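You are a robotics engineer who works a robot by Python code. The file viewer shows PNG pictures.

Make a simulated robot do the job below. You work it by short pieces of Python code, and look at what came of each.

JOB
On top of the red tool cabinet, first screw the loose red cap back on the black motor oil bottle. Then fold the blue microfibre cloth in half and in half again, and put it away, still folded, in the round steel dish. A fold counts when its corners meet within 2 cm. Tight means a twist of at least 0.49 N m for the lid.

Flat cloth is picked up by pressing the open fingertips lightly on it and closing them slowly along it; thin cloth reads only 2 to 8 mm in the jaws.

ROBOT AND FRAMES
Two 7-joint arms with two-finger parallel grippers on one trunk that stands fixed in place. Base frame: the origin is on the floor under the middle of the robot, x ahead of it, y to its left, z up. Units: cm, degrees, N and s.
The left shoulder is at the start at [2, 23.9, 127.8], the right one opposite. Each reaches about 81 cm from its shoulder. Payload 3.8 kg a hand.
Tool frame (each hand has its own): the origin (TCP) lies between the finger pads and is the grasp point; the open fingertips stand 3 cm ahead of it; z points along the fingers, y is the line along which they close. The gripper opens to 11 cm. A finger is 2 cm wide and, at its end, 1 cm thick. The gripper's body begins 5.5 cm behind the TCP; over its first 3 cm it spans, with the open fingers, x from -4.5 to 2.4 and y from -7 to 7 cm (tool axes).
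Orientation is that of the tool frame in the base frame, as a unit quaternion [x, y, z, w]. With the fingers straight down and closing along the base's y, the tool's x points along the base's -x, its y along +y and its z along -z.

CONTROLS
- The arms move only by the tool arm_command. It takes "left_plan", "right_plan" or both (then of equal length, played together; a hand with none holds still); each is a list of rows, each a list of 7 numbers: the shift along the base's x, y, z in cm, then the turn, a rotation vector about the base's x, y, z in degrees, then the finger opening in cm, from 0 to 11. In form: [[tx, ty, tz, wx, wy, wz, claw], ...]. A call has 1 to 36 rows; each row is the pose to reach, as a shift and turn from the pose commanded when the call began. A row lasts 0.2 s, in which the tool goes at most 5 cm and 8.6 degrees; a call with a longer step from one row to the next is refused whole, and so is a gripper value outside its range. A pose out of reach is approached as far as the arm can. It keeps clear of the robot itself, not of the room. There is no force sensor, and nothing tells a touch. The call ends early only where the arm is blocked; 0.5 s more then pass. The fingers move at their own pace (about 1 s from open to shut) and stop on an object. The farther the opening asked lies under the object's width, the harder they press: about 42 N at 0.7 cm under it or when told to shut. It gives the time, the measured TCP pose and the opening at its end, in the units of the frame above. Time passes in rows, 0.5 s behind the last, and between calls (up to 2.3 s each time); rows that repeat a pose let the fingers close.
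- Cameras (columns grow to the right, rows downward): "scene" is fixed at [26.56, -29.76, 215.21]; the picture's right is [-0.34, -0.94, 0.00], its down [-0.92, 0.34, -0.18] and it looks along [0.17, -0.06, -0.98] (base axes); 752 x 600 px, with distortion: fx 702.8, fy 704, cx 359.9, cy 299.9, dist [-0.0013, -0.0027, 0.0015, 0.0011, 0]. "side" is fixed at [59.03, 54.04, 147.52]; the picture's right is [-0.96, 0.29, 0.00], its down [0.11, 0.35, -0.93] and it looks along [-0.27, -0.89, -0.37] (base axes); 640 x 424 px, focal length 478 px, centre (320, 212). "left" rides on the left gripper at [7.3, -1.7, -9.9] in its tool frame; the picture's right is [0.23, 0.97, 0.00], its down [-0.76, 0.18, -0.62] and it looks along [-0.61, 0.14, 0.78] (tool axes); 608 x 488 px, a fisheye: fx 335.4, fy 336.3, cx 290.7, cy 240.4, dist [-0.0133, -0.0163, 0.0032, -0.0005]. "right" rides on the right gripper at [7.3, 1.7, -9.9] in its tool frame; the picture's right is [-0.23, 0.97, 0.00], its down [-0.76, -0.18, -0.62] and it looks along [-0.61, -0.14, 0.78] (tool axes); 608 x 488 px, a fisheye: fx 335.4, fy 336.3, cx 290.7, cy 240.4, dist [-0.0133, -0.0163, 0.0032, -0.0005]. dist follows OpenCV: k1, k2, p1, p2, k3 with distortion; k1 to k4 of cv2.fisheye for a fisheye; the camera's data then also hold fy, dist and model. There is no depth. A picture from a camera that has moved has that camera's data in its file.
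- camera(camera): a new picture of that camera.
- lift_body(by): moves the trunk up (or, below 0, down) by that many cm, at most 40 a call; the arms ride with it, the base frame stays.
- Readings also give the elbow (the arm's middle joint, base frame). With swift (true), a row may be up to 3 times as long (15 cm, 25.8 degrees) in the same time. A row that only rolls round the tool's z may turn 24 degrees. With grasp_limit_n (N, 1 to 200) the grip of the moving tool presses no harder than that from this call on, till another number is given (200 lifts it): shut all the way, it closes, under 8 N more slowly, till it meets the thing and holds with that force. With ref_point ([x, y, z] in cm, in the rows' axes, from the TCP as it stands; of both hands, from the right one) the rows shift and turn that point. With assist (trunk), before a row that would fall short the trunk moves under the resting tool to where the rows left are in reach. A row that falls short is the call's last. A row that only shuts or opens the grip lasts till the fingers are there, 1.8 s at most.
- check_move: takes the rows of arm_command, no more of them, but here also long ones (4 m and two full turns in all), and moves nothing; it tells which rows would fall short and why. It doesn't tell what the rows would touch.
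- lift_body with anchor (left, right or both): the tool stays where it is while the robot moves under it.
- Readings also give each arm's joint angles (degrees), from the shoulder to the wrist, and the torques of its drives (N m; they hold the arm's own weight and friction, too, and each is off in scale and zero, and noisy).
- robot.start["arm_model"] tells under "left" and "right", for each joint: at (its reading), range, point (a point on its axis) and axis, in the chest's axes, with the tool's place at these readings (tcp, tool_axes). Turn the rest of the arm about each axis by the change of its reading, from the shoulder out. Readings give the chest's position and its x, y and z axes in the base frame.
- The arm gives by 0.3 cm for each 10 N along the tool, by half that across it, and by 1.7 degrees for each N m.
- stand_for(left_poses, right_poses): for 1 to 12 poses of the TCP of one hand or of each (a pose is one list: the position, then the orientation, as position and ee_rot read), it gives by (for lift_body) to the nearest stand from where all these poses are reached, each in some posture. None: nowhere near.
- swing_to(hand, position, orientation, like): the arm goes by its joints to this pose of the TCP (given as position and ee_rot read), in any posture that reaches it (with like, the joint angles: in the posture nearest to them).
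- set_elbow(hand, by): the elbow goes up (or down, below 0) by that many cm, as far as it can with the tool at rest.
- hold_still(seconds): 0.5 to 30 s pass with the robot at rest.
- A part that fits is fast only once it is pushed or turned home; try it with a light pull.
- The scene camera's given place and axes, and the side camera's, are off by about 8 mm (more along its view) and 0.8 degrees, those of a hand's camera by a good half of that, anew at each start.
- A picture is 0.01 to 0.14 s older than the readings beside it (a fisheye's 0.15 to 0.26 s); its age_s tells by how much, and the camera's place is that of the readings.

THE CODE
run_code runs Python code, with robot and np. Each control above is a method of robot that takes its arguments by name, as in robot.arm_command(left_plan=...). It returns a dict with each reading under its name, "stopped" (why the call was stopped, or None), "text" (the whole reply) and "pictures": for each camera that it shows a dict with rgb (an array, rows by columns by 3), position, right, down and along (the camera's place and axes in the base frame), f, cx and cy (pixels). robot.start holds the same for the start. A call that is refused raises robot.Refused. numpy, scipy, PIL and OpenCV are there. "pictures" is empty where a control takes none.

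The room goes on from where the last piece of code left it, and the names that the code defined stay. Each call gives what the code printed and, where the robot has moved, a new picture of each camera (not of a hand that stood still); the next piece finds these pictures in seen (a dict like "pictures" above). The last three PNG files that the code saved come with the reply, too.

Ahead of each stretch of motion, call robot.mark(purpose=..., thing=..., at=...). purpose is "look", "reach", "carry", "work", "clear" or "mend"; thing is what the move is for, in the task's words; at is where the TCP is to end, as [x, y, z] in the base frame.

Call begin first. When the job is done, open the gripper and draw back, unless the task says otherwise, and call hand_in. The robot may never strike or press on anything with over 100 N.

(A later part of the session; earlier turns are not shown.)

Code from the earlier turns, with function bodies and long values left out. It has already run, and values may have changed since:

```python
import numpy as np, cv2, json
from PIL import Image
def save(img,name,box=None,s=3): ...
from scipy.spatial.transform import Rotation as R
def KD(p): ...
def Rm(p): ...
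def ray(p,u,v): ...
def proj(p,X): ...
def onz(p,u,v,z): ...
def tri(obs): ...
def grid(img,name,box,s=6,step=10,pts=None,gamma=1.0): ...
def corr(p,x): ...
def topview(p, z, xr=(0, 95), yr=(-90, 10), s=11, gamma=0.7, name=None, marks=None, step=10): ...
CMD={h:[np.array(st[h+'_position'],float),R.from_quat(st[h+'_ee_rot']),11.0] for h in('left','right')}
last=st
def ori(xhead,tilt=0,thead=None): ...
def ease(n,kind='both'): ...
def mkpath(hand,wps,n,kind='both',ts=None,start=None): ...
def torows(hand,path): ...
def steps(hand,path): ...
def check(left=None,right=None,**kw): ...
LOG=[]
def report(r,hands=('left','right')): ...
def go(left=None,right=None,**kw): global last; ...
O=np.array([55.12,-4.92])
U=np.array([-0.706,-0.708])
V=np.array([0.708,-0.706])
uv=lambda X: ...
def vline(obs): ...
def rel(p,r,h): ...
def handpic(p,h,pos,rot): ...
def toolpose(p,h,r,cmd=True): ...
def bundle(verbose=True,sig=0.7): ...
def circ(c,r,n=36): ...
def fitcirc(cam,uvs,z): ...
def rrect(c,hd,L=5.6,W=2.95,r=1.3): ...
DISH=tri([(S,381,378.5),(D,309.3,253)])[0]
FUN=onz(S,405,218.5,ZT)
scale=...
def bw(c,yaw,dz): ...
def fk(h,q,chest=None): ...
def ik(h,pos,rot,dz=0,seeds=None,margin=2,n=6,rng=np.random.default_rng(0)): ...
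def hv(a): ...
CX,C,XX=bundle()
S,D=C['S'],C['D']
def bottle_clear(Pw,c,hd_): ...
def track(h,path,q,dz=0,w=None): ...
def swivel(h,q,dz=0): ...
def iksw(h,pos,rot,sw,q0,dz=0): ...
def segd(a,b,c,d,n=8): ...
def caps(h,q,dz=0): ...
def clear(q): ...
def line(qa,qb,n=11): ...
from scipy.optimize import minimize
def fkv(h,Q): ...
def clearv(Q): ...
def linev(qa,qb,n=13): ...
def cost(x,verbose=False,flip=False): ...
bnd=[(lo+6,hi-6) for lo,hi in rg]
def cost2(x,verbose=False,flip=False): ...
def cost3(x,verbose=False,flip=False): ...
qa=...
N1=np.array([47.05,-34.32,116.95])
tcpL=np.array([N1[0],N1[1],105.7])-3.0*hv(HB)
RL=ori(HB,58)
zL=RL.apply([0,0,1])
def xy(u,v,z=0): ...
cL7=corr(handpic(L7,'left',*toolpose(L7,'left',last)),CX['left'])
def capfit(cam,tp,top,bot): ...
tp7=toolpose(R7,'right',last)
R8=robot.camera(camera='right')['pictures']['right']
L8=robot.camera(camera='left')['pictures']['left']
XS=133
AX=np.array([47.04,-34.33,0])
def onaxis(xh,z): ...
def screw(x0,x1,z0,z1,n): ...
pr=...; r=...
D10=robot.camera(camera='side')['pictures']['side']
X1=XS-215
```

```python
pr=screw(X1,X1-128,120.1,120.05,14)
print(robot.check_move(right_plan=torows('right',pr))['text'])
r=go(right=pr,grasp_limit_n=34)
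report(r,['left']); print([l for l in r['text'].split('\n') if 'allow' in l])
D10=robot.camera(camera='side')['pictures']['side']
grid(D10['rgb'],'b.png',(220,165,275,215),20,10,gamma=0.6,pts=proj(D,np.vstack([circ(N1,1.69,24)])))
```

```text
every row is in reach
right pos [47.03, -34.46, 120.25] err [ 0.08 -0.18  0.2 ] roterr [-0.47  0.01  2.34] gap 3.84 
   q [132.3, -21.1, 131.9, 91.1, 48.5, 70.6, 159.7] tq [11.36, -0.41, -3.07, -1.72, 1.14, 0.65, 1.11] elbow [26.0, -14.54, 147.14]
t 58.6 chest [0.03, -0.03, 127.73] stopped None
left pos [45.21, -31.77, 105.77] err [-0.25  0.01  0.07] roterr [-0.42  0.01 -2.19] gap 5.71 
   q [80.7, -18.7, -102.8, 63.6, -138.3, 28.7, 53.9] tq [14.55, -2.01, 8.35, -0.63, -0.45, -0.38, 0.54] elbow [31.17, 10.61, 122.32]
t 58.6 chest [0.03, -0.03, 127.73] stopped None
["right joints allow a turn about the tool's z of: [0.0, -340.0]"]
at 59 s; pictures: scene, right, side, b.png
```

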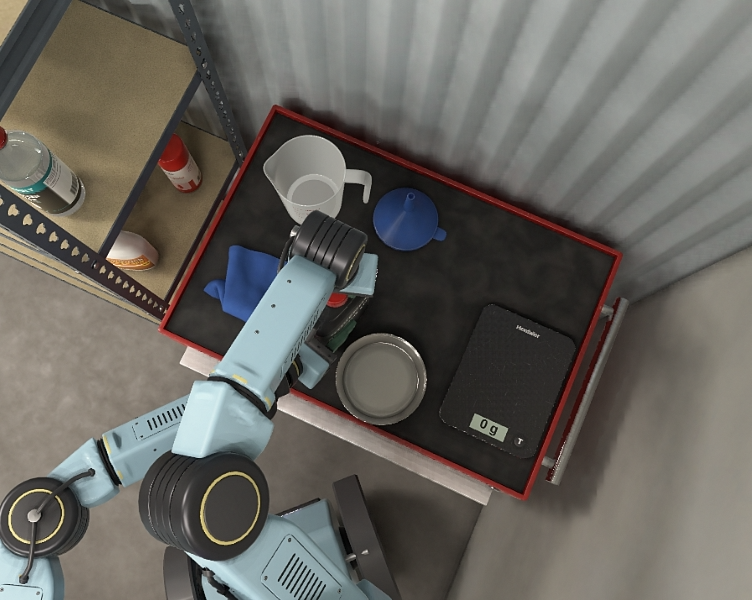

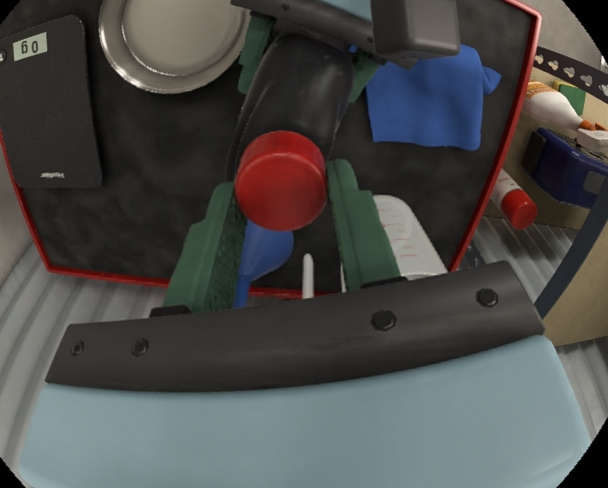

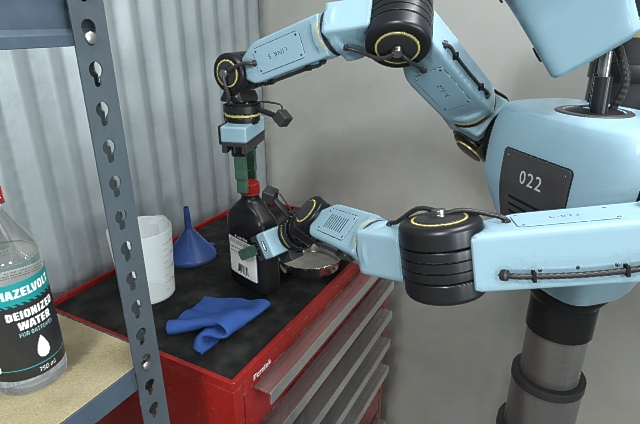

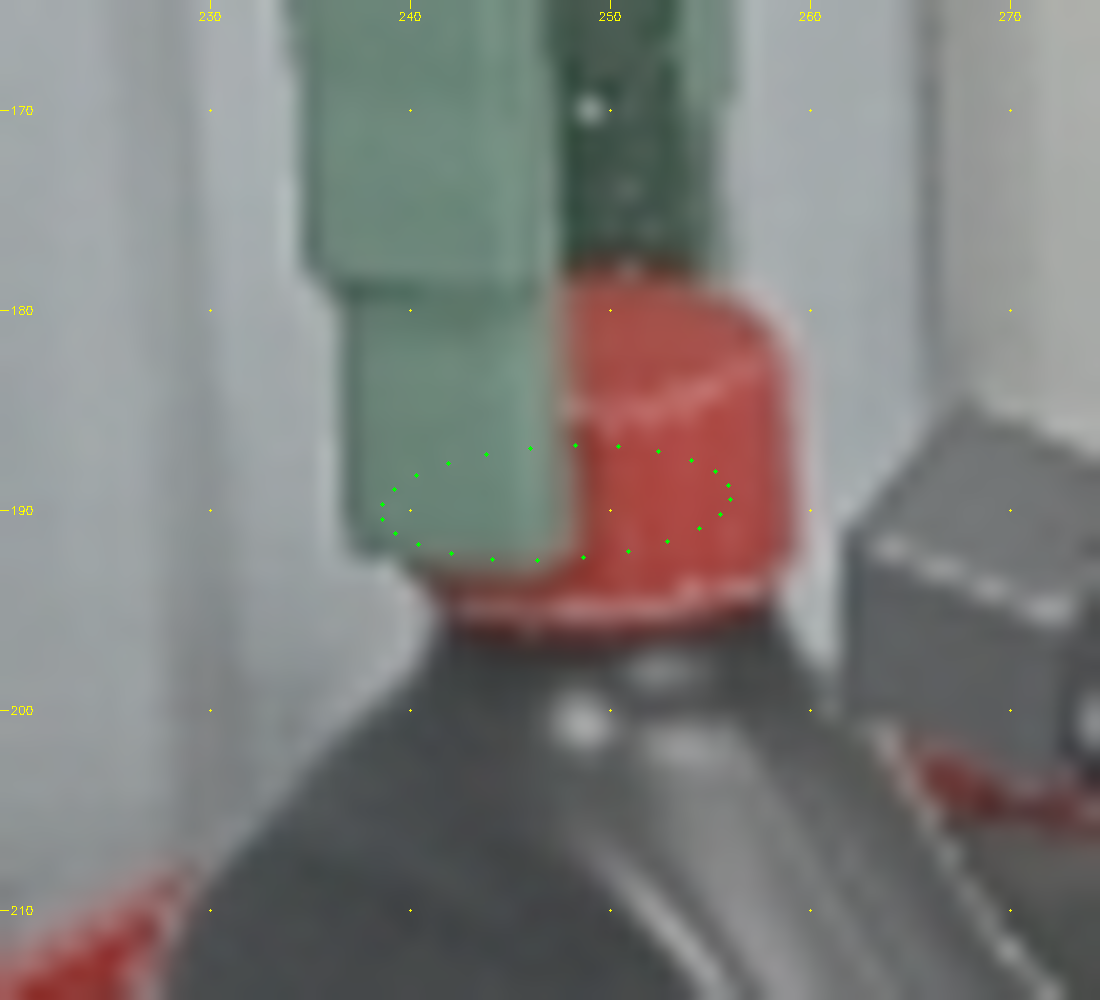

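```python
p0,r0,_=CMD['right']
CC=np.array([47.05,-34.35,117.55]); RT=ori(-170,27,10)
tcp_t=CC-RT.apply([0,0,2.0])
pr=[(p0,r0,3.5),(p0,r0,6.2),(p0,r0,6.2)]+mkpath('right',[(tcp_t,RT,6.2)],14,start=(p0,r0,6.2))
pr[0]=(p0,r0,6.2)
pr=pr[:1]+pr[3:]
WAIT=np.array([44,-4,112.]); RW=ori(-50,40)
l0=CMD['left']
pl=[(l0[0],l0[1],8.5)]+mkpath('left',[(tcpL-8*zL,RL,8.5),(WAIT,RW,5)],16,ts=[0,.38,1],start=(l0[0],l0[1],8.5))
pr=pr[:1]+[pr[0]]*2+pr[1:]
print(len(pr),len(pl),steps('right',pr),steps('left',pl))
tr=track('right',pr,last['right_joint angles']); tl=track('left',pl,last['left_joint angles'])
print([round(float(min(segd(a,b,c,d)-r1-r2 for a,b,r1 in caps('right',x[0])[0] for c,d,r2 in caps('left',y[0])[0])),1) for x,y in zip(tr,tl)],tr[-1][0].round())
HOME=np.array([44.6,-72.0]); 
def bw2(c,yaw,dz):
    Z=R.from_euler('z',yaw,degrees=True); return (np.array([c[0],c[1],CC[2]+dz])+Z.apply(tcp_t-CC),Z*RT,0)
back=mkpath('right',[bw2((47.6,-38),-5,2),bw2((47.3,-46),-19,2.2),bw2((46.2,-58),-40,2.2),bw2(HOME,-58,0)],16,start=pr[-1])
txt=robot.check_move(right_plan=torows('right',pr+back),left_plan=torows('left',pl+pl[-1:]*16))['text']; print(txt)
if txt.startswith('every'):
    robot.mark(purpose='reach',thing='black motor oil bottle',at=[round(float(x),1) for x in tcp_t])
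    r=go(right=pr,left=pl,grasp_limit_n=45)
```

```text
17 17 (np.float64(0.13517586770757137), np.float64(5.908172797412263)) (np.float64(3.538781036847118), np.float64(3.4345800935608883))
[1.2, 1.3, 1.6, 2.2, 3.0, 3.6, 3.7, 4.2, 5.6, 7.9, 10.8, 13.8, 16.6, 18.8, 20.5, 21.6, 22.3] [149. -12. 147. 114.  71.  40.  95.]
every row is in reach
left pos [43.99, -3.99, 112.21] err [-0.01  0.01  0.21] roterr [-0.11 -0.1  -0.02] gap 5.03 
   q [98.3, 24.4, -101.3, 113.8, -117.2, 50.7, 52.0] tq [14.36, 0.34, 8.02, -0.33, -0.32, -0.29, 0.02] elbow [32.34, 34.58, 131.73]
right pos [46.32, -34.49, 119.24] err [ 0.16  0.02 -0.09] roterr [-0.06  0.18  0.02] gap 6.19 
   q [148.6, -11.9, 146.8, 114.2, 71.2, 40.7, 94.6] tq [11.65, -0.85, -3.88, -4.54, 0.2, -0.16, -0.07] elbow [20.45, -18.85, 153.89]
t 62.9 chest [-0.02, -0.02, 127.8] stopped None
at 63 s; pictures: scene, right, left, side
```

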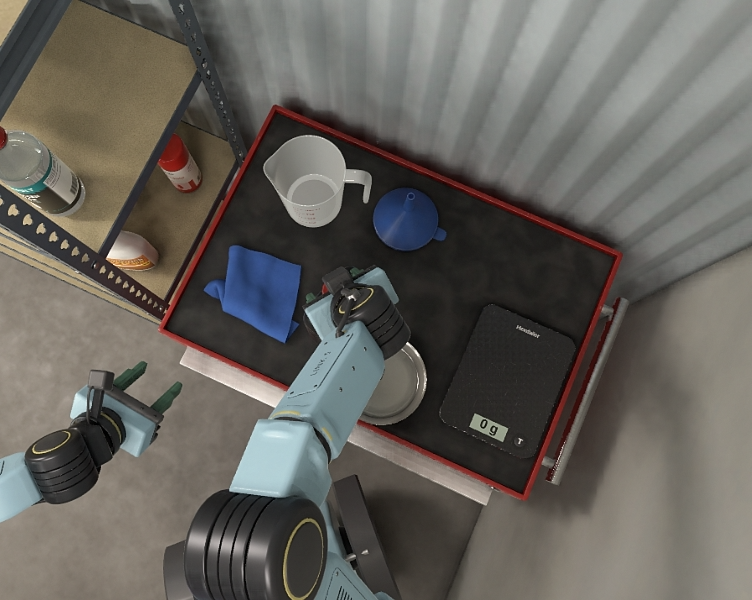

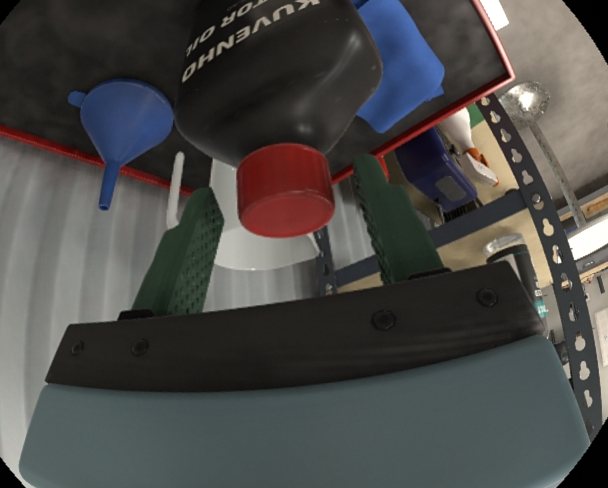

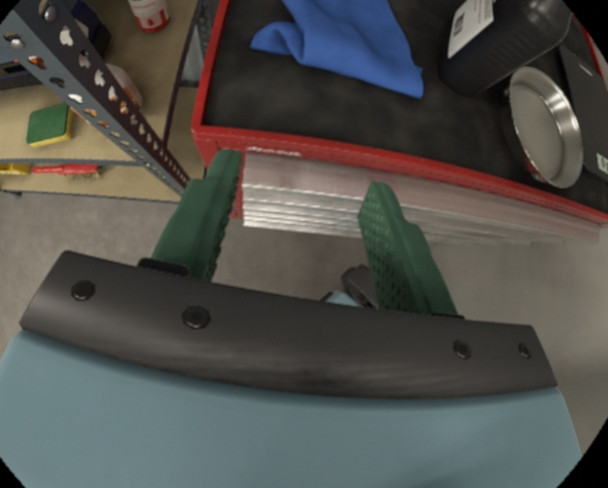

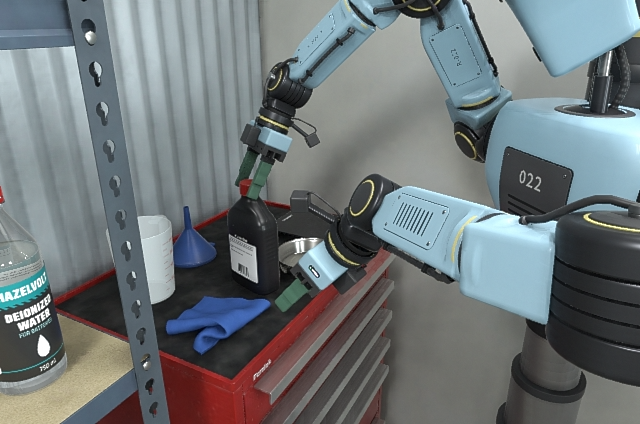

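```python
R10=seen['right']; D10=seen['side']; S10=seen['scene']; L10=seen['left']
tp=toolpose(R10,'right',last); c10=corr(handpic(R10,'right',*tp),CX['right'])
grid(R10['rgb'],'a.png',(160,0,400,260),5,10,gamma=0.6,pts=proj(c10,np.vstack([circ([47.05,-34.35,118.3],1.9,24),circ([47.05,-34.35,116.3],1.93,24)])))
```

```text
at 63 s; pictures: a.png
```

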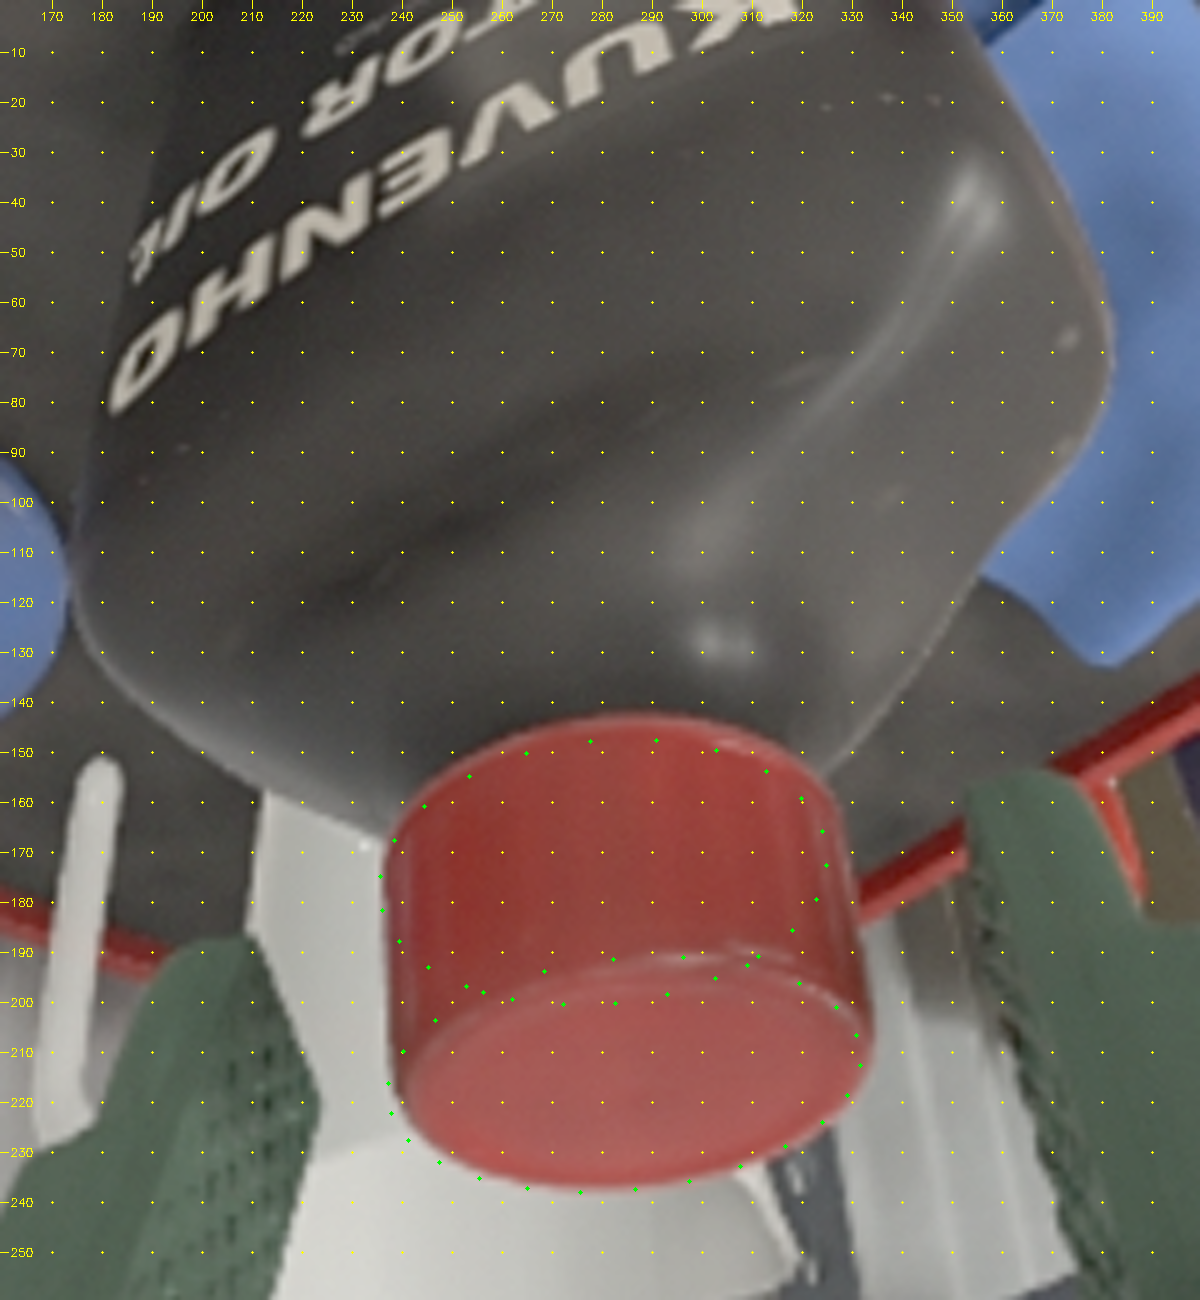

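```python
a=onz(c10,290,14,109.2); b=onz(c10,200,68,109.2); hd2=np.degrees(np.arctan2(*(a-b)[1::-1])); print('heading',hd2)
YB=62-hd2; HOME=np.array([44.35,-71.8])
p0,r0,_=CMD['right']
pth=mkpath('right',[bw2((47.15,-34.7),0,1.8),bw2((47.6,-38),-5,2.4),bw2((47.3,-46),-19,2.5),bw2((46.2,-58),-39,2.5),bw2((44.6,-68.5),YB+3,2.3),bw2(HOME,YB,1.3),bw2(HOME,YB,0.0)],32,ts=[0,.09,.22,.39,.60,.80,.91,1],start=(p0,r0,0))
mins=[]
for p,r_,g in pth:
    Z=r_*RT.inv(); yaw=Z.as_rotvec(degrees=True)[2]; c=p-Z.apply(tcp_t-CC); o=rrect(c,hd2+yaw)
    mins.append((np.linalg.norm(o-DISH[:2],axis=1).min()-7.6,np.linalg.norm(o-FUN[:2],axis=1).min()-5.9,np.linalg.norm(o-XX['ftab'][:2],axis=1).min()-1.2,min(-cv2.pointPolygonTest(scale,tuple(map(float,q)),True) for q in o),44.2-max(uv(q)[1] for q in o)))
print(np.min(mins,0),steps('right',pth))
txt=robot.check_move(right_plan=torows('right',pth))['text']; print(txt)
if txt.startswith('every') and np.min(np.array(mins)[:,:4])>1.2 and 110<hd2<130:
    r=go(right=[(p0,r0,0.0)])
    if 3.6<r['right_finger_gap']<4.0:
        robot.mark(purpose='carry',thing='black motor oil bottle',at=[round(float(x),1) for x in pth[-1][0]])
        r=go(right=pth)
```

```text
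heading 118.63038196975963
[1.87 2.33 3.2  3.62 0.48] (np.float64(3.1513489065414464), np.float64(5.194018268923086))
every row is in reach
right pos [46.25, -34.29, 119.27] err [ 0.09  0.22 -0.06] roterr [-0.3   0.04  0.07] gap 3.84 
   q [148.7, -12.0, 146.9, 114.3, 71.3, 40.6, 94.5] tq [11.11, -0.45, -4.19, -4.87, 0.21, -0.16, -0.06] elbow [20.46, -18.66, 153.63]
t 64.0 chest [-0.01, -0.02, 127.8] stopped None
right pos [43.79, -71.14, 119.34] err [ 0.06 -0.    0.01] roterr [-0.01 -0.22 -0.13] gap 3.84 
   q [121.9, 19.8, 113.8, 66.8, 62.6, 50.9, 145.7] tq [14.28, -7.49, -6.68, -5.78, 0.37, -1.04, -0.16] elbow [27.51, -37.33, 142.04]
t 70.6 chest [-0.01, -0.11, 127.8] stopped None
at 71 s; pictures: scene, right, side
```

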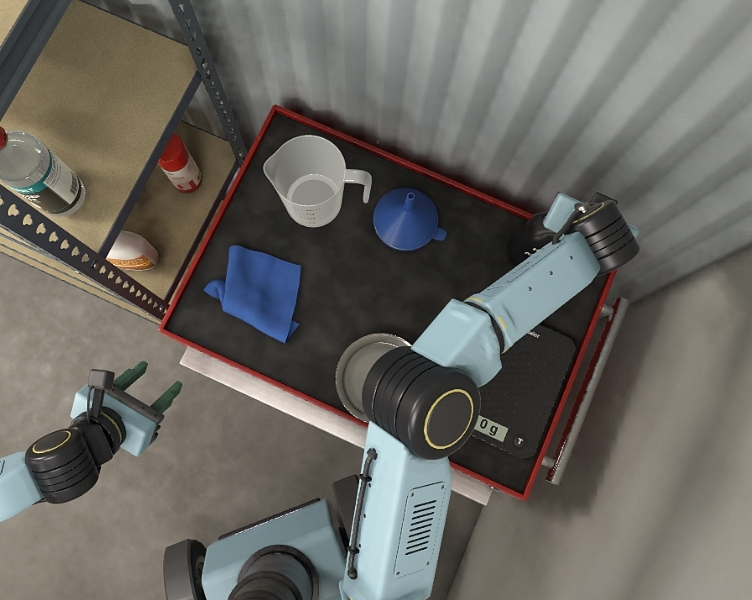

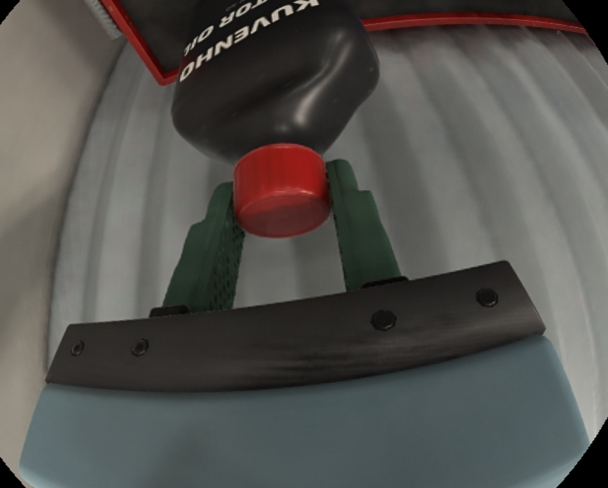

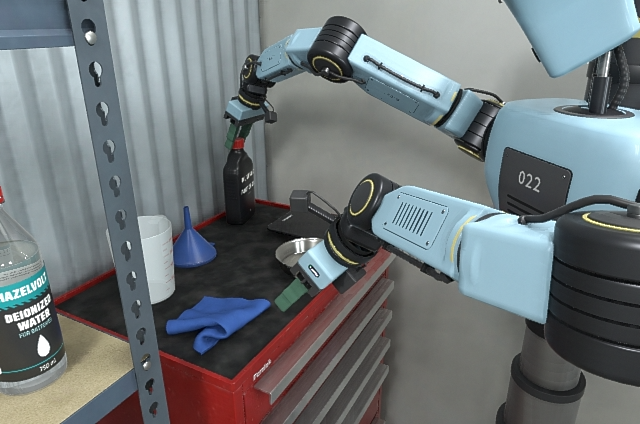

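```python
S11=corr(seen['scene'],CX['scene']); D11=corr(seen['side'],CX['side'])
cR8=corr(handpic(R8,'right',*tp7),CX['right'])
def topuv(p,z,ur=(-2,30),vr=(-2,30),s=32,gamma=0.8,name=None,marks=None,step=5,contrast=False):
    us=np.arange(ur[0],ur[1],1/s); vs=np.arange(vr[1],vr[0],-1/s)
    Uu,Vv=np.meshgrid(us,vs); pts=np.c_[O+Uu.reshape(-1,1)*U+Vv.reshape(-1,1)*V,np.full(Uu.size,z)]
    m_=proj(p,pts).reshape(*Uu.shape,2).astype(np.float32)
    im=cv2.remap(np.ascontiguousarray(p['rgb']),m_[...,0],m_[...,1],cv2.INTER_CUBIC)
    im=(255*(im/255.)**gamma).astype(np.uint8)
    if contrast: im=np.clip((im.astype(float)-30)*1.6,0,255).astype(np.uint8)
    f=lambda u,v:(int(round((u-ur[0])*s)),int(round((vr[1]-v)*s)))
    for u in np.arange(np.ceil(ur[0]/step)*step,ur[1],step):
        cv2.putText(im,'%g'%u,(f(u,0)[0]-6,12),0,0.45,(255,255,0),1)
        for v in np.arange(np.ceil(vr[0]/step)*step,vr[1],step): cv2.circle(im,f(u,v),1,(255,255,0),-1)
    for v in np.arange(np.ceil(vr[0]/step)*step,vr[1],step): cv2.putText(im,'%g'%v,(2,f(0,v)[1]+4),0,0.45,(255,255,0),1)
    if marks is not None:
        for m in marks: cv2.circle(im,f(m[0],m[1]),3,(0,255,0),-1)
    if name: Image.fromarray(im).save(name)
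    return im
topuv(S11,96.6,(0,26),(2,26),40,name='a.png',contrast=True)
grid(R8['rgb'],'b.png',(200,25,370,200),6,10,gamma=0.8)
grid(L8['rgb'],'c.png',(190,0,410,160),6,10,gamma=0.8)
```

```text
at 71 s; pictures: a.png, b.png, c.png
```

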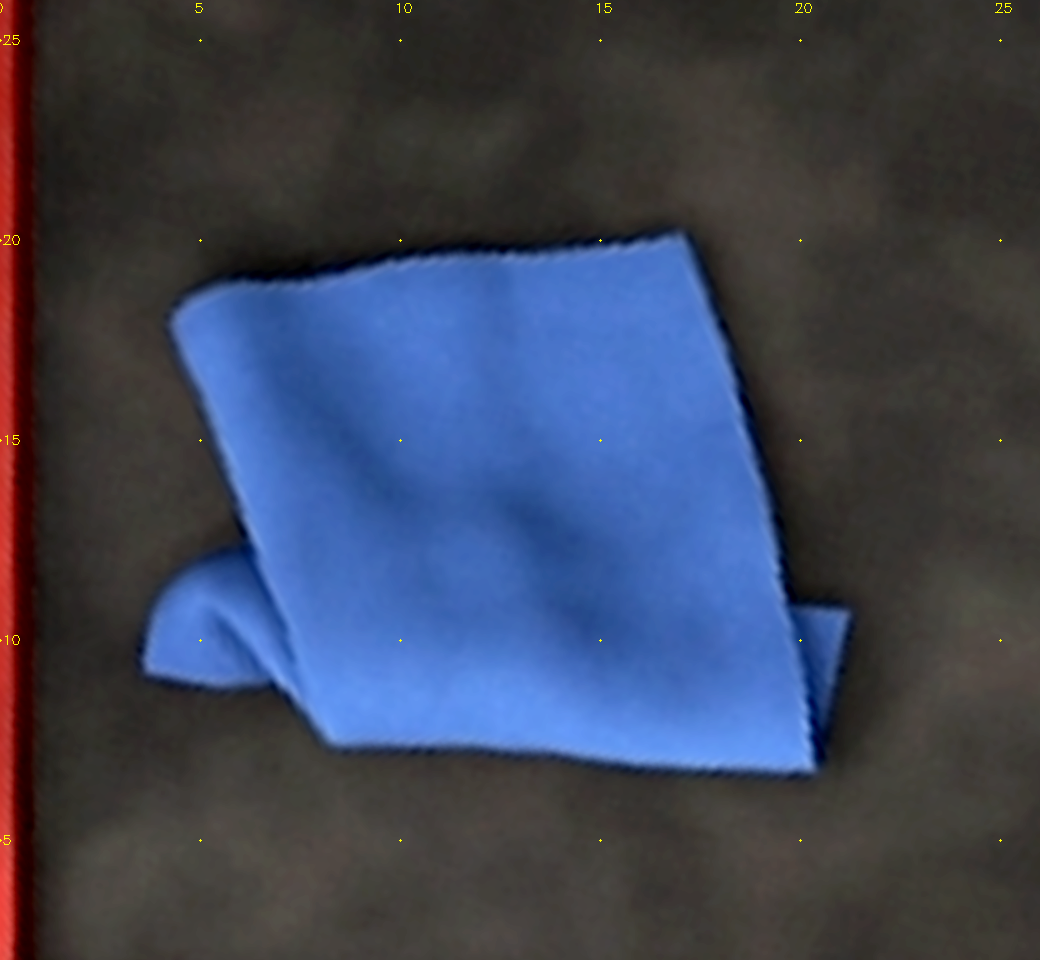

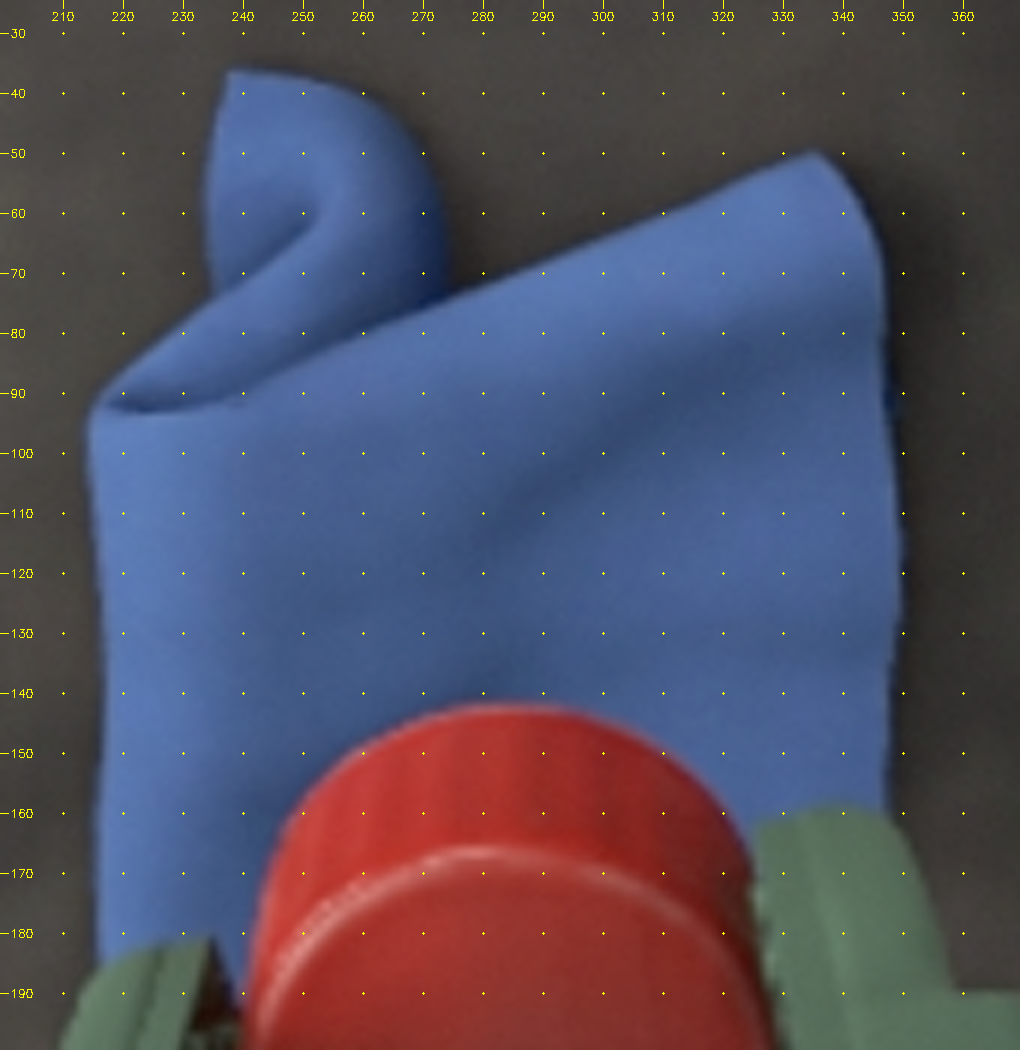

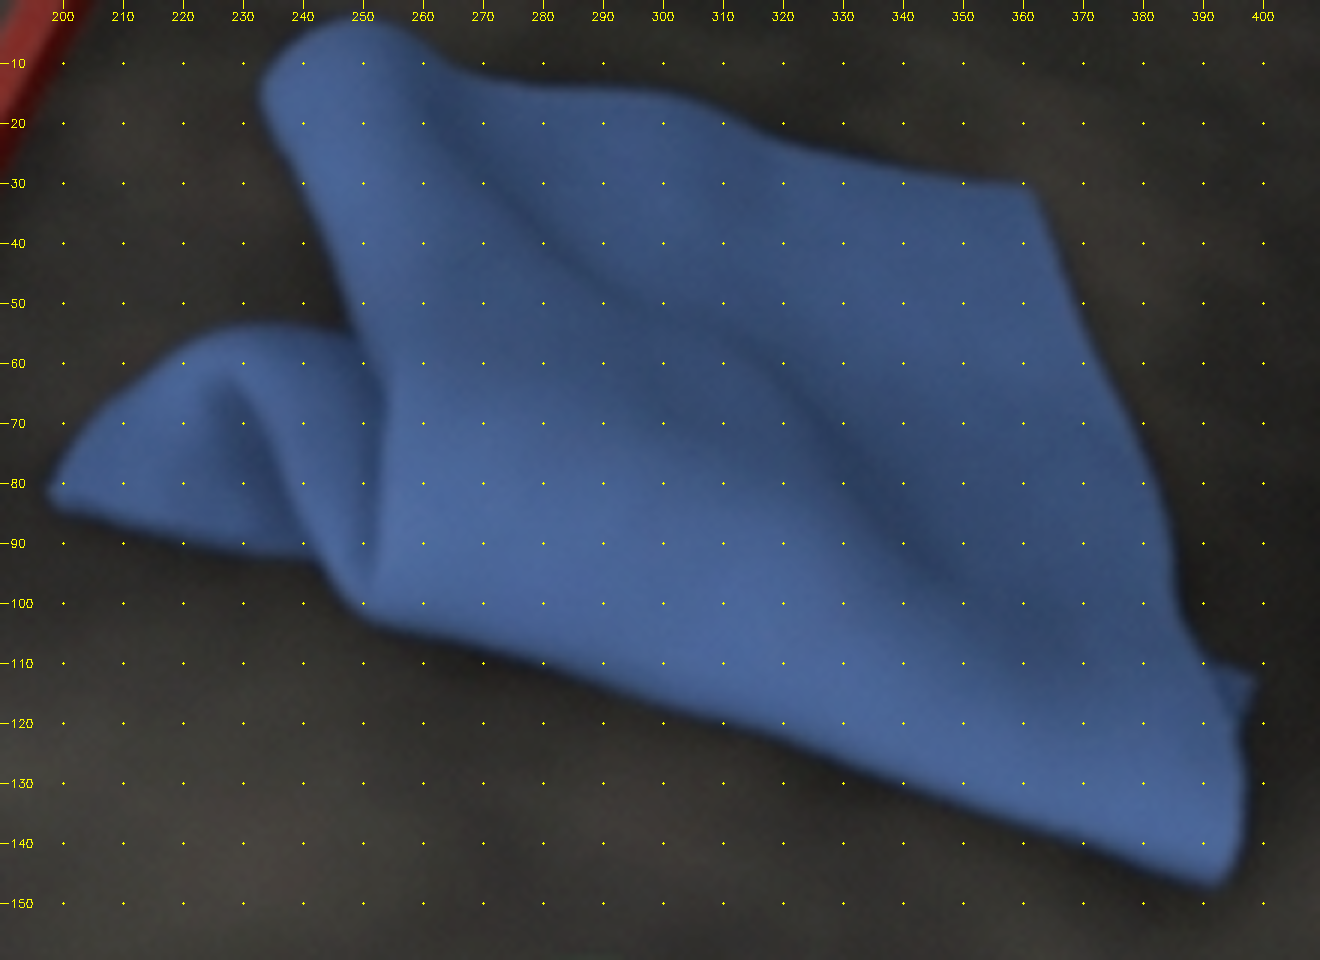

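```python
cL8=cL7
FR,e=tri([(S11,*proj(S11,xy(17.1,20.2,96.6))[0]),(D11,204,295.7),(cL8,361,30)]); print('fr',FR,uv(FR),e)
qL=last['left_joint angles']; Lc=caps('left',qL)[0]
Lpts=np.vstack([np.c_[np.linspace(a,b,5),np.full(5,r_)] for a,b,r_ in Lc[1:]])
JUG=np.array([67.7,-37.2])
def clearv(Q):
    P_,Rr_,pts=fkv('right',Q); z=Rr_[:,:,2]
    cs=[(pts[:,1],pts[:,3],7.0),(pts[:,3],pts[:,5],6.0),(pts[:,5],P_-z*7,6.0),(P_-z*7,P_+z*2,4.0),(P_+Rr_@[3,0,-14],P_+Rr_@[7.5,1.7,-10],2.5)]
    X=np.concatenate([a+(b-a)*t for a,b,r_ in cs for t in(.25,.5,.75,1)]); rr_=np.concatenate([np.full(len(Q),r_) for a,b,r_ in cs for t in range(4)])
    u=(X[:,:2]-O)@U; v=(X[:,:2]-O)@V
    cyl=lambda c,rad,top:np.hypot(np.maximum(np.hypot(X[:,0]-c[0],X[:,1]-c[1])-rad,0),np.maximum(X[:,2]-top,0))-rr_
    o=dict(back=47.5-v-rr_,side=79-u-rr_,shelf=np.hypot(np.maximum(u+9,0),np.maximum(3-v,0))-rr_,cab=np.hypot(np.maximum(X[:,2]-100,0),np.maximum(-4-v,0))-rr_,
       bottle=np.minimum(cyl(HOME,2,118.4),cyl(HOME,5.5,113)),jug=np.minimum(cyl(JUG,7,110.5),cyl(FUN,2,108.5)),left=(np.linalg.norm(X[:,None]-Lpts[None,:,:3],axis=2)-Lpts[:,3]).min(1)-rr_)
    return {k:float(x.min()) for k,x in o.items()},P_,Rr_,pts
need=dict(back=10,side=10,shelf=11,cab=8,bottle=7,jug=7,left=6)
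qn=last['right_joint angles']; p0,r0,_=CMD['right']; zt_=r0.apply([0,0,1])
RP=ori(-123.4)
def cost4(x,verbose=False):
    Qs=np.vstack([qa,x.reshape(-1,7)]); c=0
    for a,b in zip(Qs,Qs[1:]):
        o,dev,sink,Ps,Rr_,pts=linev(a,b,9); L_=np.linalg.norm(np.diff(Ps,axis=0),axis=1).sum(); Lw=np.linalg.norm(np.diff(pts[:,5],axis=0),axis=1).sum()
        c+=L_+0.4*Lw+sum(2*max(0,need[k]-o[k])**2 for k in o)+2*max(0,dev-14)**2+5*max(0,sink-1)**2+0.04*np.linalg.norm(b-a)
        if verbose: print(' ',a.round(),'->',b.round(),{k:round(v_,1) for k,v_ in o.items()},'len %.0f dev %.1f sink %.1f'%(L_,dev,sink),Ps[-1],Rr_[-1][:,2],pts[-1,3])
    P_,Rr_,_=fkv('right',Qs[[-1]])
    c+=np.linalg.norm(P_[0]-[55.5,-29,112])+40*np.linalg.norm(Rr_[0][:,2]-[0,0,-1])+6*np.linalg.norm(Rr_[0][:,0]-hv(-123.4))+0.05*max(0,Qs[-1,2]+80)**2+0.02*max(0,Qs[-1,5]+20)**2
    return c
best=[]
for tgt,tl_ in [((38,-58,126),30),((42,-50,124),35),((45,-42,122),45),((36,-52,122),45)]:
    ra=ori(-170+YB+30,tl_,-40)
    upp=mkpath('right',[(p0-4*zt_,r0,6),(tgt,ra,6)],10)
    qa,_,e=track('right',upp,qn)[-1]
    for x0 in ([[110,5,100,55,-90,-60,20],[103,25,-80,45,80,-100,-35]],[[95,5,40,50,-45,-85,0],[103,25,-80,45,80,-100,-35]],[[120,0,120,85,-70,-29,40],[102,-2,60,40,-65,-100,0],[101,22,-80,40,79,-107,-35]]):
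        x0=np.array(x0,float); s=minimize(cost4,x0.ravel(),method='L-BFGS-B',bounds=bnd*len(x0),options=dict(maxiter=70,eps=0.05))
        best.append((s.fun+np.linalg.norm(tgt-p0),tgt,tl_,qa.copy(),s.x))
best.sort(key=lambda o:o[0])
for f_,tgt,tl_,qa,x in best[:8]:
    print(round(f_),tgt,tl_); cost4(x,True)
```

```text
fr [ 57.43 -31.23  96.61] [16.99 20.21] [0.1, 0.07, 0.15]
157 (42, -50, 124) 35
  [145. -13. 128. 114.  72.  31. 106.] -> [139. -15. 125. 112. -65. -37.  41.] {'back': 11.8, 'side': 24.3, 'shelf': 36.3, 'cab': 18.4, 'bottle': 10.4, 'jug': 15.4, 'left': 22.5} len 27 dev 10.5 sink 0.0 [ 48.67 -50.14 127.73] [ 0.72 -0.38 -0.57] [ 23.84 -17.91 150.78]
  [139. -15. 125. 112. -65. -37.  41.] -> [  85.   -6.   50.   38. -132. -109.    1.] {'back': 9.8, 'side': 25.9, 'shelf': 17.4, 'cab': 19.5, 'bottle': 16.4, 'jug': 15.4, 'left': 11.6} len 15 dev 6.1 sink 0.0 [ 50.31 -46.03 128.79] [-0.59 -0.75 -0.29] [ 34.24 -22.51 126.53]
  [  85.   -6.   50.   38. -132. -109.    1.] -> [  99.   30.  -74.   38.   78. -109.  -49.] {'back': 10.4, 'side': 23.7, 'shelf': 17.4, 'cab': 17.2, 'bottle': 20.5, 'jug': 6.8, 'left': 11.6} len 28 dev 10.5 sink 0.0 [ 59.28 -36.78 123.24] [-0. -0. -1.] [ 30.79 -37.5  133.18]
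159 (38, -58, 126) 30
  [145.  -2. 117. 104.  61.  42. 106.] -> [136. -15. 120. 112. -62. -43.  41.] {'back': 10.1, 'side': 17.5, 'shelf': 35.1, 'cab': 20.3, 'bottle': 8.9, 'jug': 15.6, 'left': 21.4} len 33 dev 9.6 sink 0.0 [ 48.1  -51.61 127.75] [ 0.74 -0.38 -0.55] [ 25.21 -18.04 149.43]
  [136. -15. 120. 112. -62. -43.  41.] -> [  84.   -5.   47.   39. -129. -109.    1.] {'back': 9.8, 'side': 26.2, 'shelf': 18.5, 'cab': 19.3, 'bottle': 15.8, 'jug': 15.6, 'left': 12.2} len 14 dev 5.6 sink 0.0 [ 49.9  -47.12 128.94] [-0.6  -0.74 -0.29] [ 34.26 -23.29 126.27]
  [  84.   -5.   47.   39. -129. -109.    1.] -> [ 100.   31.  -75.   38.   79. -109.  -50.] {'back': 10.0, 'side': 23.6, 'shelf': 18.5, 'cab': 17.3, 'bottle': 19.7, 'jug': 6.9, 'left': 12.2} len 28 dev 10.5 sink 0.0 [ 59.11 -37.48 123.28] [-0. -0. -1.] [ 30.59 -37.87 133.3 ]
164 (36, -52, 122) 45
  [154.  -5. 131. 130. 120.  23.  47.] -> [143. -15. 130. 113. -82. -18.  37.] {'back': 15.1, 'side': 21.2, 'shelf': 37.3, 'cab': 15.3, 'bottle': 10.4, 'jug': 15.6, 'left': 23.2} len 22 dev 6.2 sink 1.2 [ 45.09 -51.99 126.  ] [ 0.52 -0.56 -0.65] [ 22.72 -17.76 151.76]
  [143. -15. 130. 113. -82. -18.  37.] -> [  81.   -8.   54.   43. -140. -109.    1.] {'back': 9.9, 'side': 25.8, 'shelf': 18.5, 'cab': 17.2, 'bottle': 11.9, 'jug': 13.1, 'left': 10.2} len 17 dev 6.6 sink 0.0 [ 48.16 -46.18 126.66] [-0.68 -0.71 -0.21] [ 34.03 -21.69 124.19]
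  [  81.   -8.   54.   43. -140. -109.    1.] -> [  99.   29.  -74.   38.   78. -109.  -48.] {'back': 10.7, 'side': 23.8, 'shelf': 18.5, 'cab': 17.2, 'bottle': 19.0, 'jug': 6.8, 'left': 10.2} len 31 dev 11.4 sink 0.0 [ 59.48 -35.83 123.26] [-0. -0. -1.] [ 31.02 -37.01 133.17]
168 (45, -42, 122) 45
  [149. -21. 144. 123. 107.  14.  83.] -> [128. -15. 140.  83. -75. -29.  39.] {'back': 10.2, 'side': 25.9, 'shelf': 18.1, 'cab': 16.6, 'bottle': 18.1, 'jug': 7.9, 'left': 17.5} len 31 dev 8.4 sink 0.0 [ 66.15 -35.8  123.6 ] [ 0.8  -0.11 -0.59] [ 28.22 -17.38 145.44]
  [128. -15. 140.  83. -75. -29.  39.] -> [  89.  -15.   50.   38.  -90. -109.    1.] {'back': 9.3, 'side': 26.8, 'shelf': 11.7, 'cab': 17.0, 'bottle': 30.3, 'jug': 6.9, 'left': 8.9} len 18 dev 5.9 sink 0.0 [ 58.61 -33.08 122.69] [-0.15 -0.51 -0.85] [ 33.73 -17.99 129.02]
  [  89.  -15.   50.   38.  -90. -109.    1.] -> [  99.   25.  -75.   38.   80. -108.  -46.] {'back': 16.6, 'side': 24.3, 'shelf': 11.7, 'cab': 16.9, 'bottle': 31.6, 'jug': 6.6, 'left': 8.9} len 26 dev 11.6 sink 0.0 [ 60.26 -31.8  122.91] [-0.  0. -1.] [ 31.84 -35.01 133.17]
219 (45, -42, 122) 45
  [149. -21. 144. 123. 107.  14.  83.] -> [ 121.  -15.   68.   39. -125.  -59.   20.] {'back': 7.9, 'side': 25.9, 'shelf': 22.0, 'cab': 16.6, 'bottle': 17.3, 'jug': 14.2, 'left': 17.8} len 65 dev 14.1 sink 0.0 [ 58.67 -42.57 161.84] [ 0.48 -0.86 -0.16] [ 28.63 -18.2  145.11]
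  [ 121.  -15.   68.   39. -125.  -59.   20.] -> [ 101.   26.  -76.   38.   81. -109.  -46.] {'back': 11.8, 'side': 24.1, 'shelf': 16.0, 'cab': 18.3, 'bottle': 32.1, 'jug': 8.0, 'left': 17.8} len 49 dev 8.9 sink 0.0 [ 59.73 -32.95 124.33] [-0. -0. -1.] [ 31.42 -35.64 134.07]
222 (45, -42, 122) 45
  [149. -21. 144. 123. 107.  14.  83.] -> [ 114.  -15.   54.   47. -119.  -75.    1.] {'back': 8.5, 'side': 25.9, 'shelf': 23.0, 'cab': 16.6, 'bottle': 15.8, 'jug': 14.2, 'left': 15.5} len 70 dev 14.5 sink 0.0 [ 53.72 -44.86 157.09] [ 0.23 -0.92 -0.32] [ 30.28 -17.87 142.12]
  [ 114.  -15.   54.   47. -119.  -75.    1.] -> [  99.   37.  -76.   47.   82. -109.  -47.] {'back': 11.8, 'side': 22.8, 'shelf': 20.8, 'cab': 16.8, 'bottle': 26.9, 'jug': 6.9, 'left': 15.5} len 49 dev 10.7 sink 0.0 [ 57.39 -38.89 122.81] [-0.  0. -1.] [ 29.03 -40.93 132.53]
224 (42, -50, 124) 35
  [145. -13. 128. 114.  72.  31. 106.] -> [ 128.   -3.   54.   42. -118.  -59.   21.] {'back': 8.5, 'side': 18.5, 'shelf': 36.8, 'cab': 18.4, 'bottle': 11.7, 'jug': 15.8, 'left': 24.5} len 67 dev 14.5 sink 0.0 [ 44.65 -55.49 170.87] [ 0.26 -0.96 -0.08] [ 26.43 -24.37 148.87]
  [ 128.   -3.   54.   42. -118.  -59.   21.] -> [ 100.   35.  -77.   45.   83. -109.  -44.] {'back': 10.1, 'side': 23.0, 'shelf': 22.8, 'cab': 17.6, 'bottle': 27.6, 'jug': 7.6, 'left': 24.5} len 62 dev 14.1 sink 0.0 [ 57.71 -38.44 123.65] [-0. -0. -1.] [ 29.34 -40.18 133.32]
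228 (42, -50, 124) 35
  [145. -13. 128. 114.  72.  31. 106.] -> [126.   7.  42.  43. -90. -95.   2.] {'back': 8.9, 'side': 14.7, 'shelf': 38.8, 'cab': 18.4, 'bottle': 11.8, 'jug': 15.8, 'left': 24.8} len 80 dev 14.5 sink 0.0 [ 41.77 -58.2  159.34] [ 0.3  -0.69 -0.66] [ 26.35 -29.93 148.1 ]
  [126.   7.  42.  43. -90. -95.   2.] -> [  99.   41.  -77.   47.   82. -109.  -51.] {'back': 9.9, 'side': 22.3, 'shelf': 27.9, 'cab': 17.0, 'bottle': 23.0, 'jug': 8.0, 'left': 27.5} len 54 dev 13.2 sink 0.0 [ 56.25 -42.89 123.  ] [-0. -0. -1.] [ 27.82 -42.68 132.72]
at 71 s; pictures: none, as the robot has not moved
```

```python
ra=ori(-170+YB+35,35,-38); tg=np.array([42.,-50.5,125])
pr=mkpath('right',[(p0-4.5*zt_,r0,6.2),(tg,ra,5.5)],14,ts=[0,.25,1],start=(p0,r0,6.2))
txt=robot.check_move(right_plan=torows('right',[(p0,r0,6.2)]+pr))['text']; print(txt,steps('right',pr))
if txt.startswith('every'):
    robot.mark(purpose='clear',thing='black motor oil bottle',at=tg.tolist())
    r=go(right=[(p0,r0,6.2)]+pr)
    qa=np.array(r['right_joint angles'])
    def cost5(x,verbose=False):
        Rr_=fkv('right',x.reshape(-1,7))[1]
        return cost4(x,verbose)+14*np.linalg.norm(Rr_[1][:,2]-[0,0,-1])
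    b2=list(bnd); b2[1]=(-12,100); b2[3]=(42,138); b2[5]=(-106,106)
    s=minimize(cost5,np.array([[132,-10,128,95,-70,-35,40],[100,-2,62,44,-72,-105,0],[100,27,-78,44,83,-105,-42]],float).ravel(),method='L-BFGS-B',bounds=b2*3,options=dict(maxiter=120,eps=0.05))
    cost5(s.x,True); QS=s.x.reshape(3,7)
```

```text
every row is in reach (np.float64(3.2062522223874104), np.float64(5.74484128950649))
right pos [42.11, -50.46, 124.96] err [ 0.11  0.04 -0.04] roterr [-0.01 -0.15  0.1 ] gap 5.55 
   q [147.4, -10.7, 128.7, 112.9, 69.1, 30.7, 102.3] tq [10.63, -2.53, -4.53, -4.98, 0.16, -0.42, -0.13] elbow [20.82, -20.2, 153.87]
t 74.3 chest [-0.1, 0.01, 127.89] stopped None
  [147. -11. 129. 113.  69.  31. 102.] -> [131. -12. 130. 114. -25. -68.  48.] {'back': 9.8, 'side': 24.6, 'shelf': 32.8, 'cab': 19.1, 'bottle': 8.8, 'jug': 14.8, 'left': 20.4} len 33 dev 10.4 sink 0.1 [ 54.44 -45.24 128.17] [ 0.98 -0.14 -0.12] [ 27.33 -19.41 147.28]
  [131. -12. 130. 114. -25. -68.  48.] -> [  87.   -6.   39.   42.  -98. -106.    7.] {'back': 9.9, 'side': 26.3, 'shelf': 18.0, 'cab': 21.4, 'bottle': 21.0, 'jug': 14.8, 'left': 12.3} len 14 dev 6.3 sink 0.0 [ 55.11 -44.65 128.71] [-0.26 -0.72 -0.64] [ 34.26 -22.46 128.39]
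  [  87.   -6.   39.   42.  -98. -106.    7.] -> [ 100.   30.  -78.   42.   83. -106.  -45.] {'back': 11.2, 'side': 23.6, 'shelf': 18.0, 'cab': 17.1, 'bottle': 22.5, 'jug': 6.6, 'left': 12.3} len 30 dev 12.2 sink 0.0 [ 59.74 -34.74 123.05] [ 0.03  0.   -1.  ] [ 30.7  -37.64 133.32]
at 74 s; pictures: scene, right, side
```

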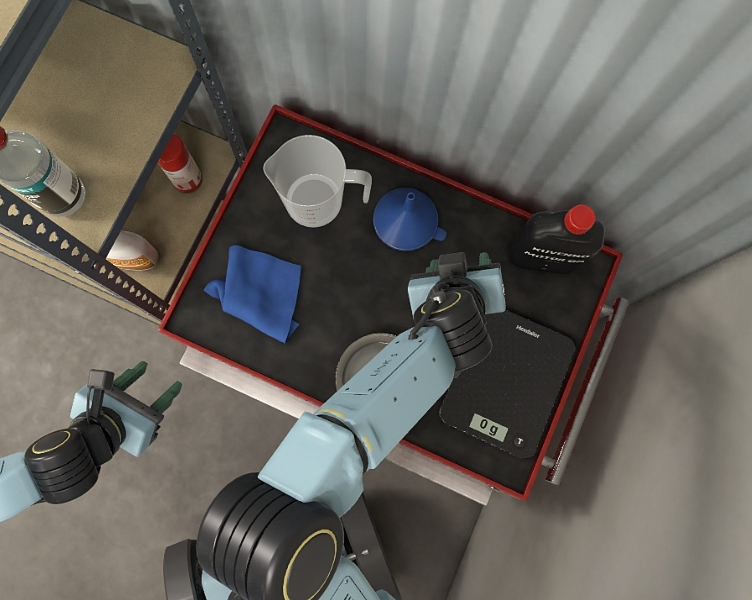

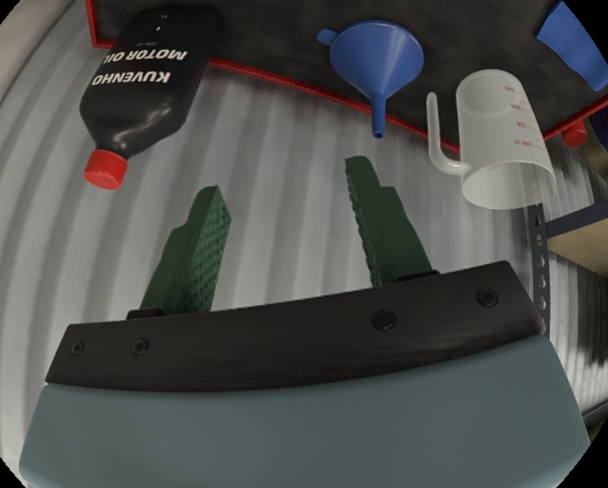

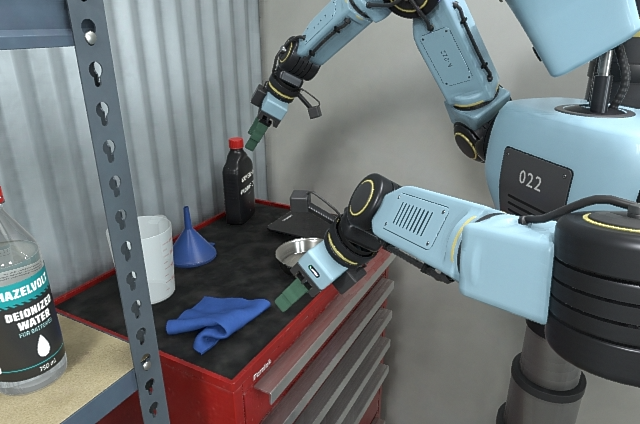

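```python
def swing(h,q):
    global last
    P_,Rr_,_,_=fk(h,q,last['chest position']); rot=R.from_matrix(Rr_)
    r=robot.swing_to(hand=h,position=[round(float(x),2) for x in P_],orientation=[float(x) for x in rot.as_quat()],like=[float(x) for x in q]); last=r; LOG.append(r)
    CMD[h]=[np.round(P_,2),rot,CMD[h][2]]; report(r,[h]); return r
robot.mark(purpose='reach',thing='blue microfibre cloth',at=[55.5,-29.0,99.2])
r=swing('right',QS[0]); print(QS[0].round()); print(r['text'][:200])
```

```text
right pos [54.38, -45.11, 128.41] err [-0.04  0.1   0.07] roterr [-0.11  0.11 -0.02] gap 5.55 
   q [129.9, -13.0, 128.8, 114.3, -24.3, -69.1, 49.0] tq [12.67, -1.6, -5.99, -3.84, 0.64, -0.77, -0.07] elbow [27.53, -18.97, 146.93]
t 77.1 chest [-0.05, -0.15, 127.96] stopped None
[131. -12. 130. 114. -25. -68.  48.]
time: 77.1
left_position: [43.96, -4.07, 112.07]
left_ee_rot: [0.851, -0.398, 0.31, 0.146]
left_finger_gap: 5.03
left_joint angles: [98.2, 24.3, -101.3, 113.8, -117.4, 50.7, 52.1]
left_joint torques:
at 77 s; pictures: scene, right, side
```

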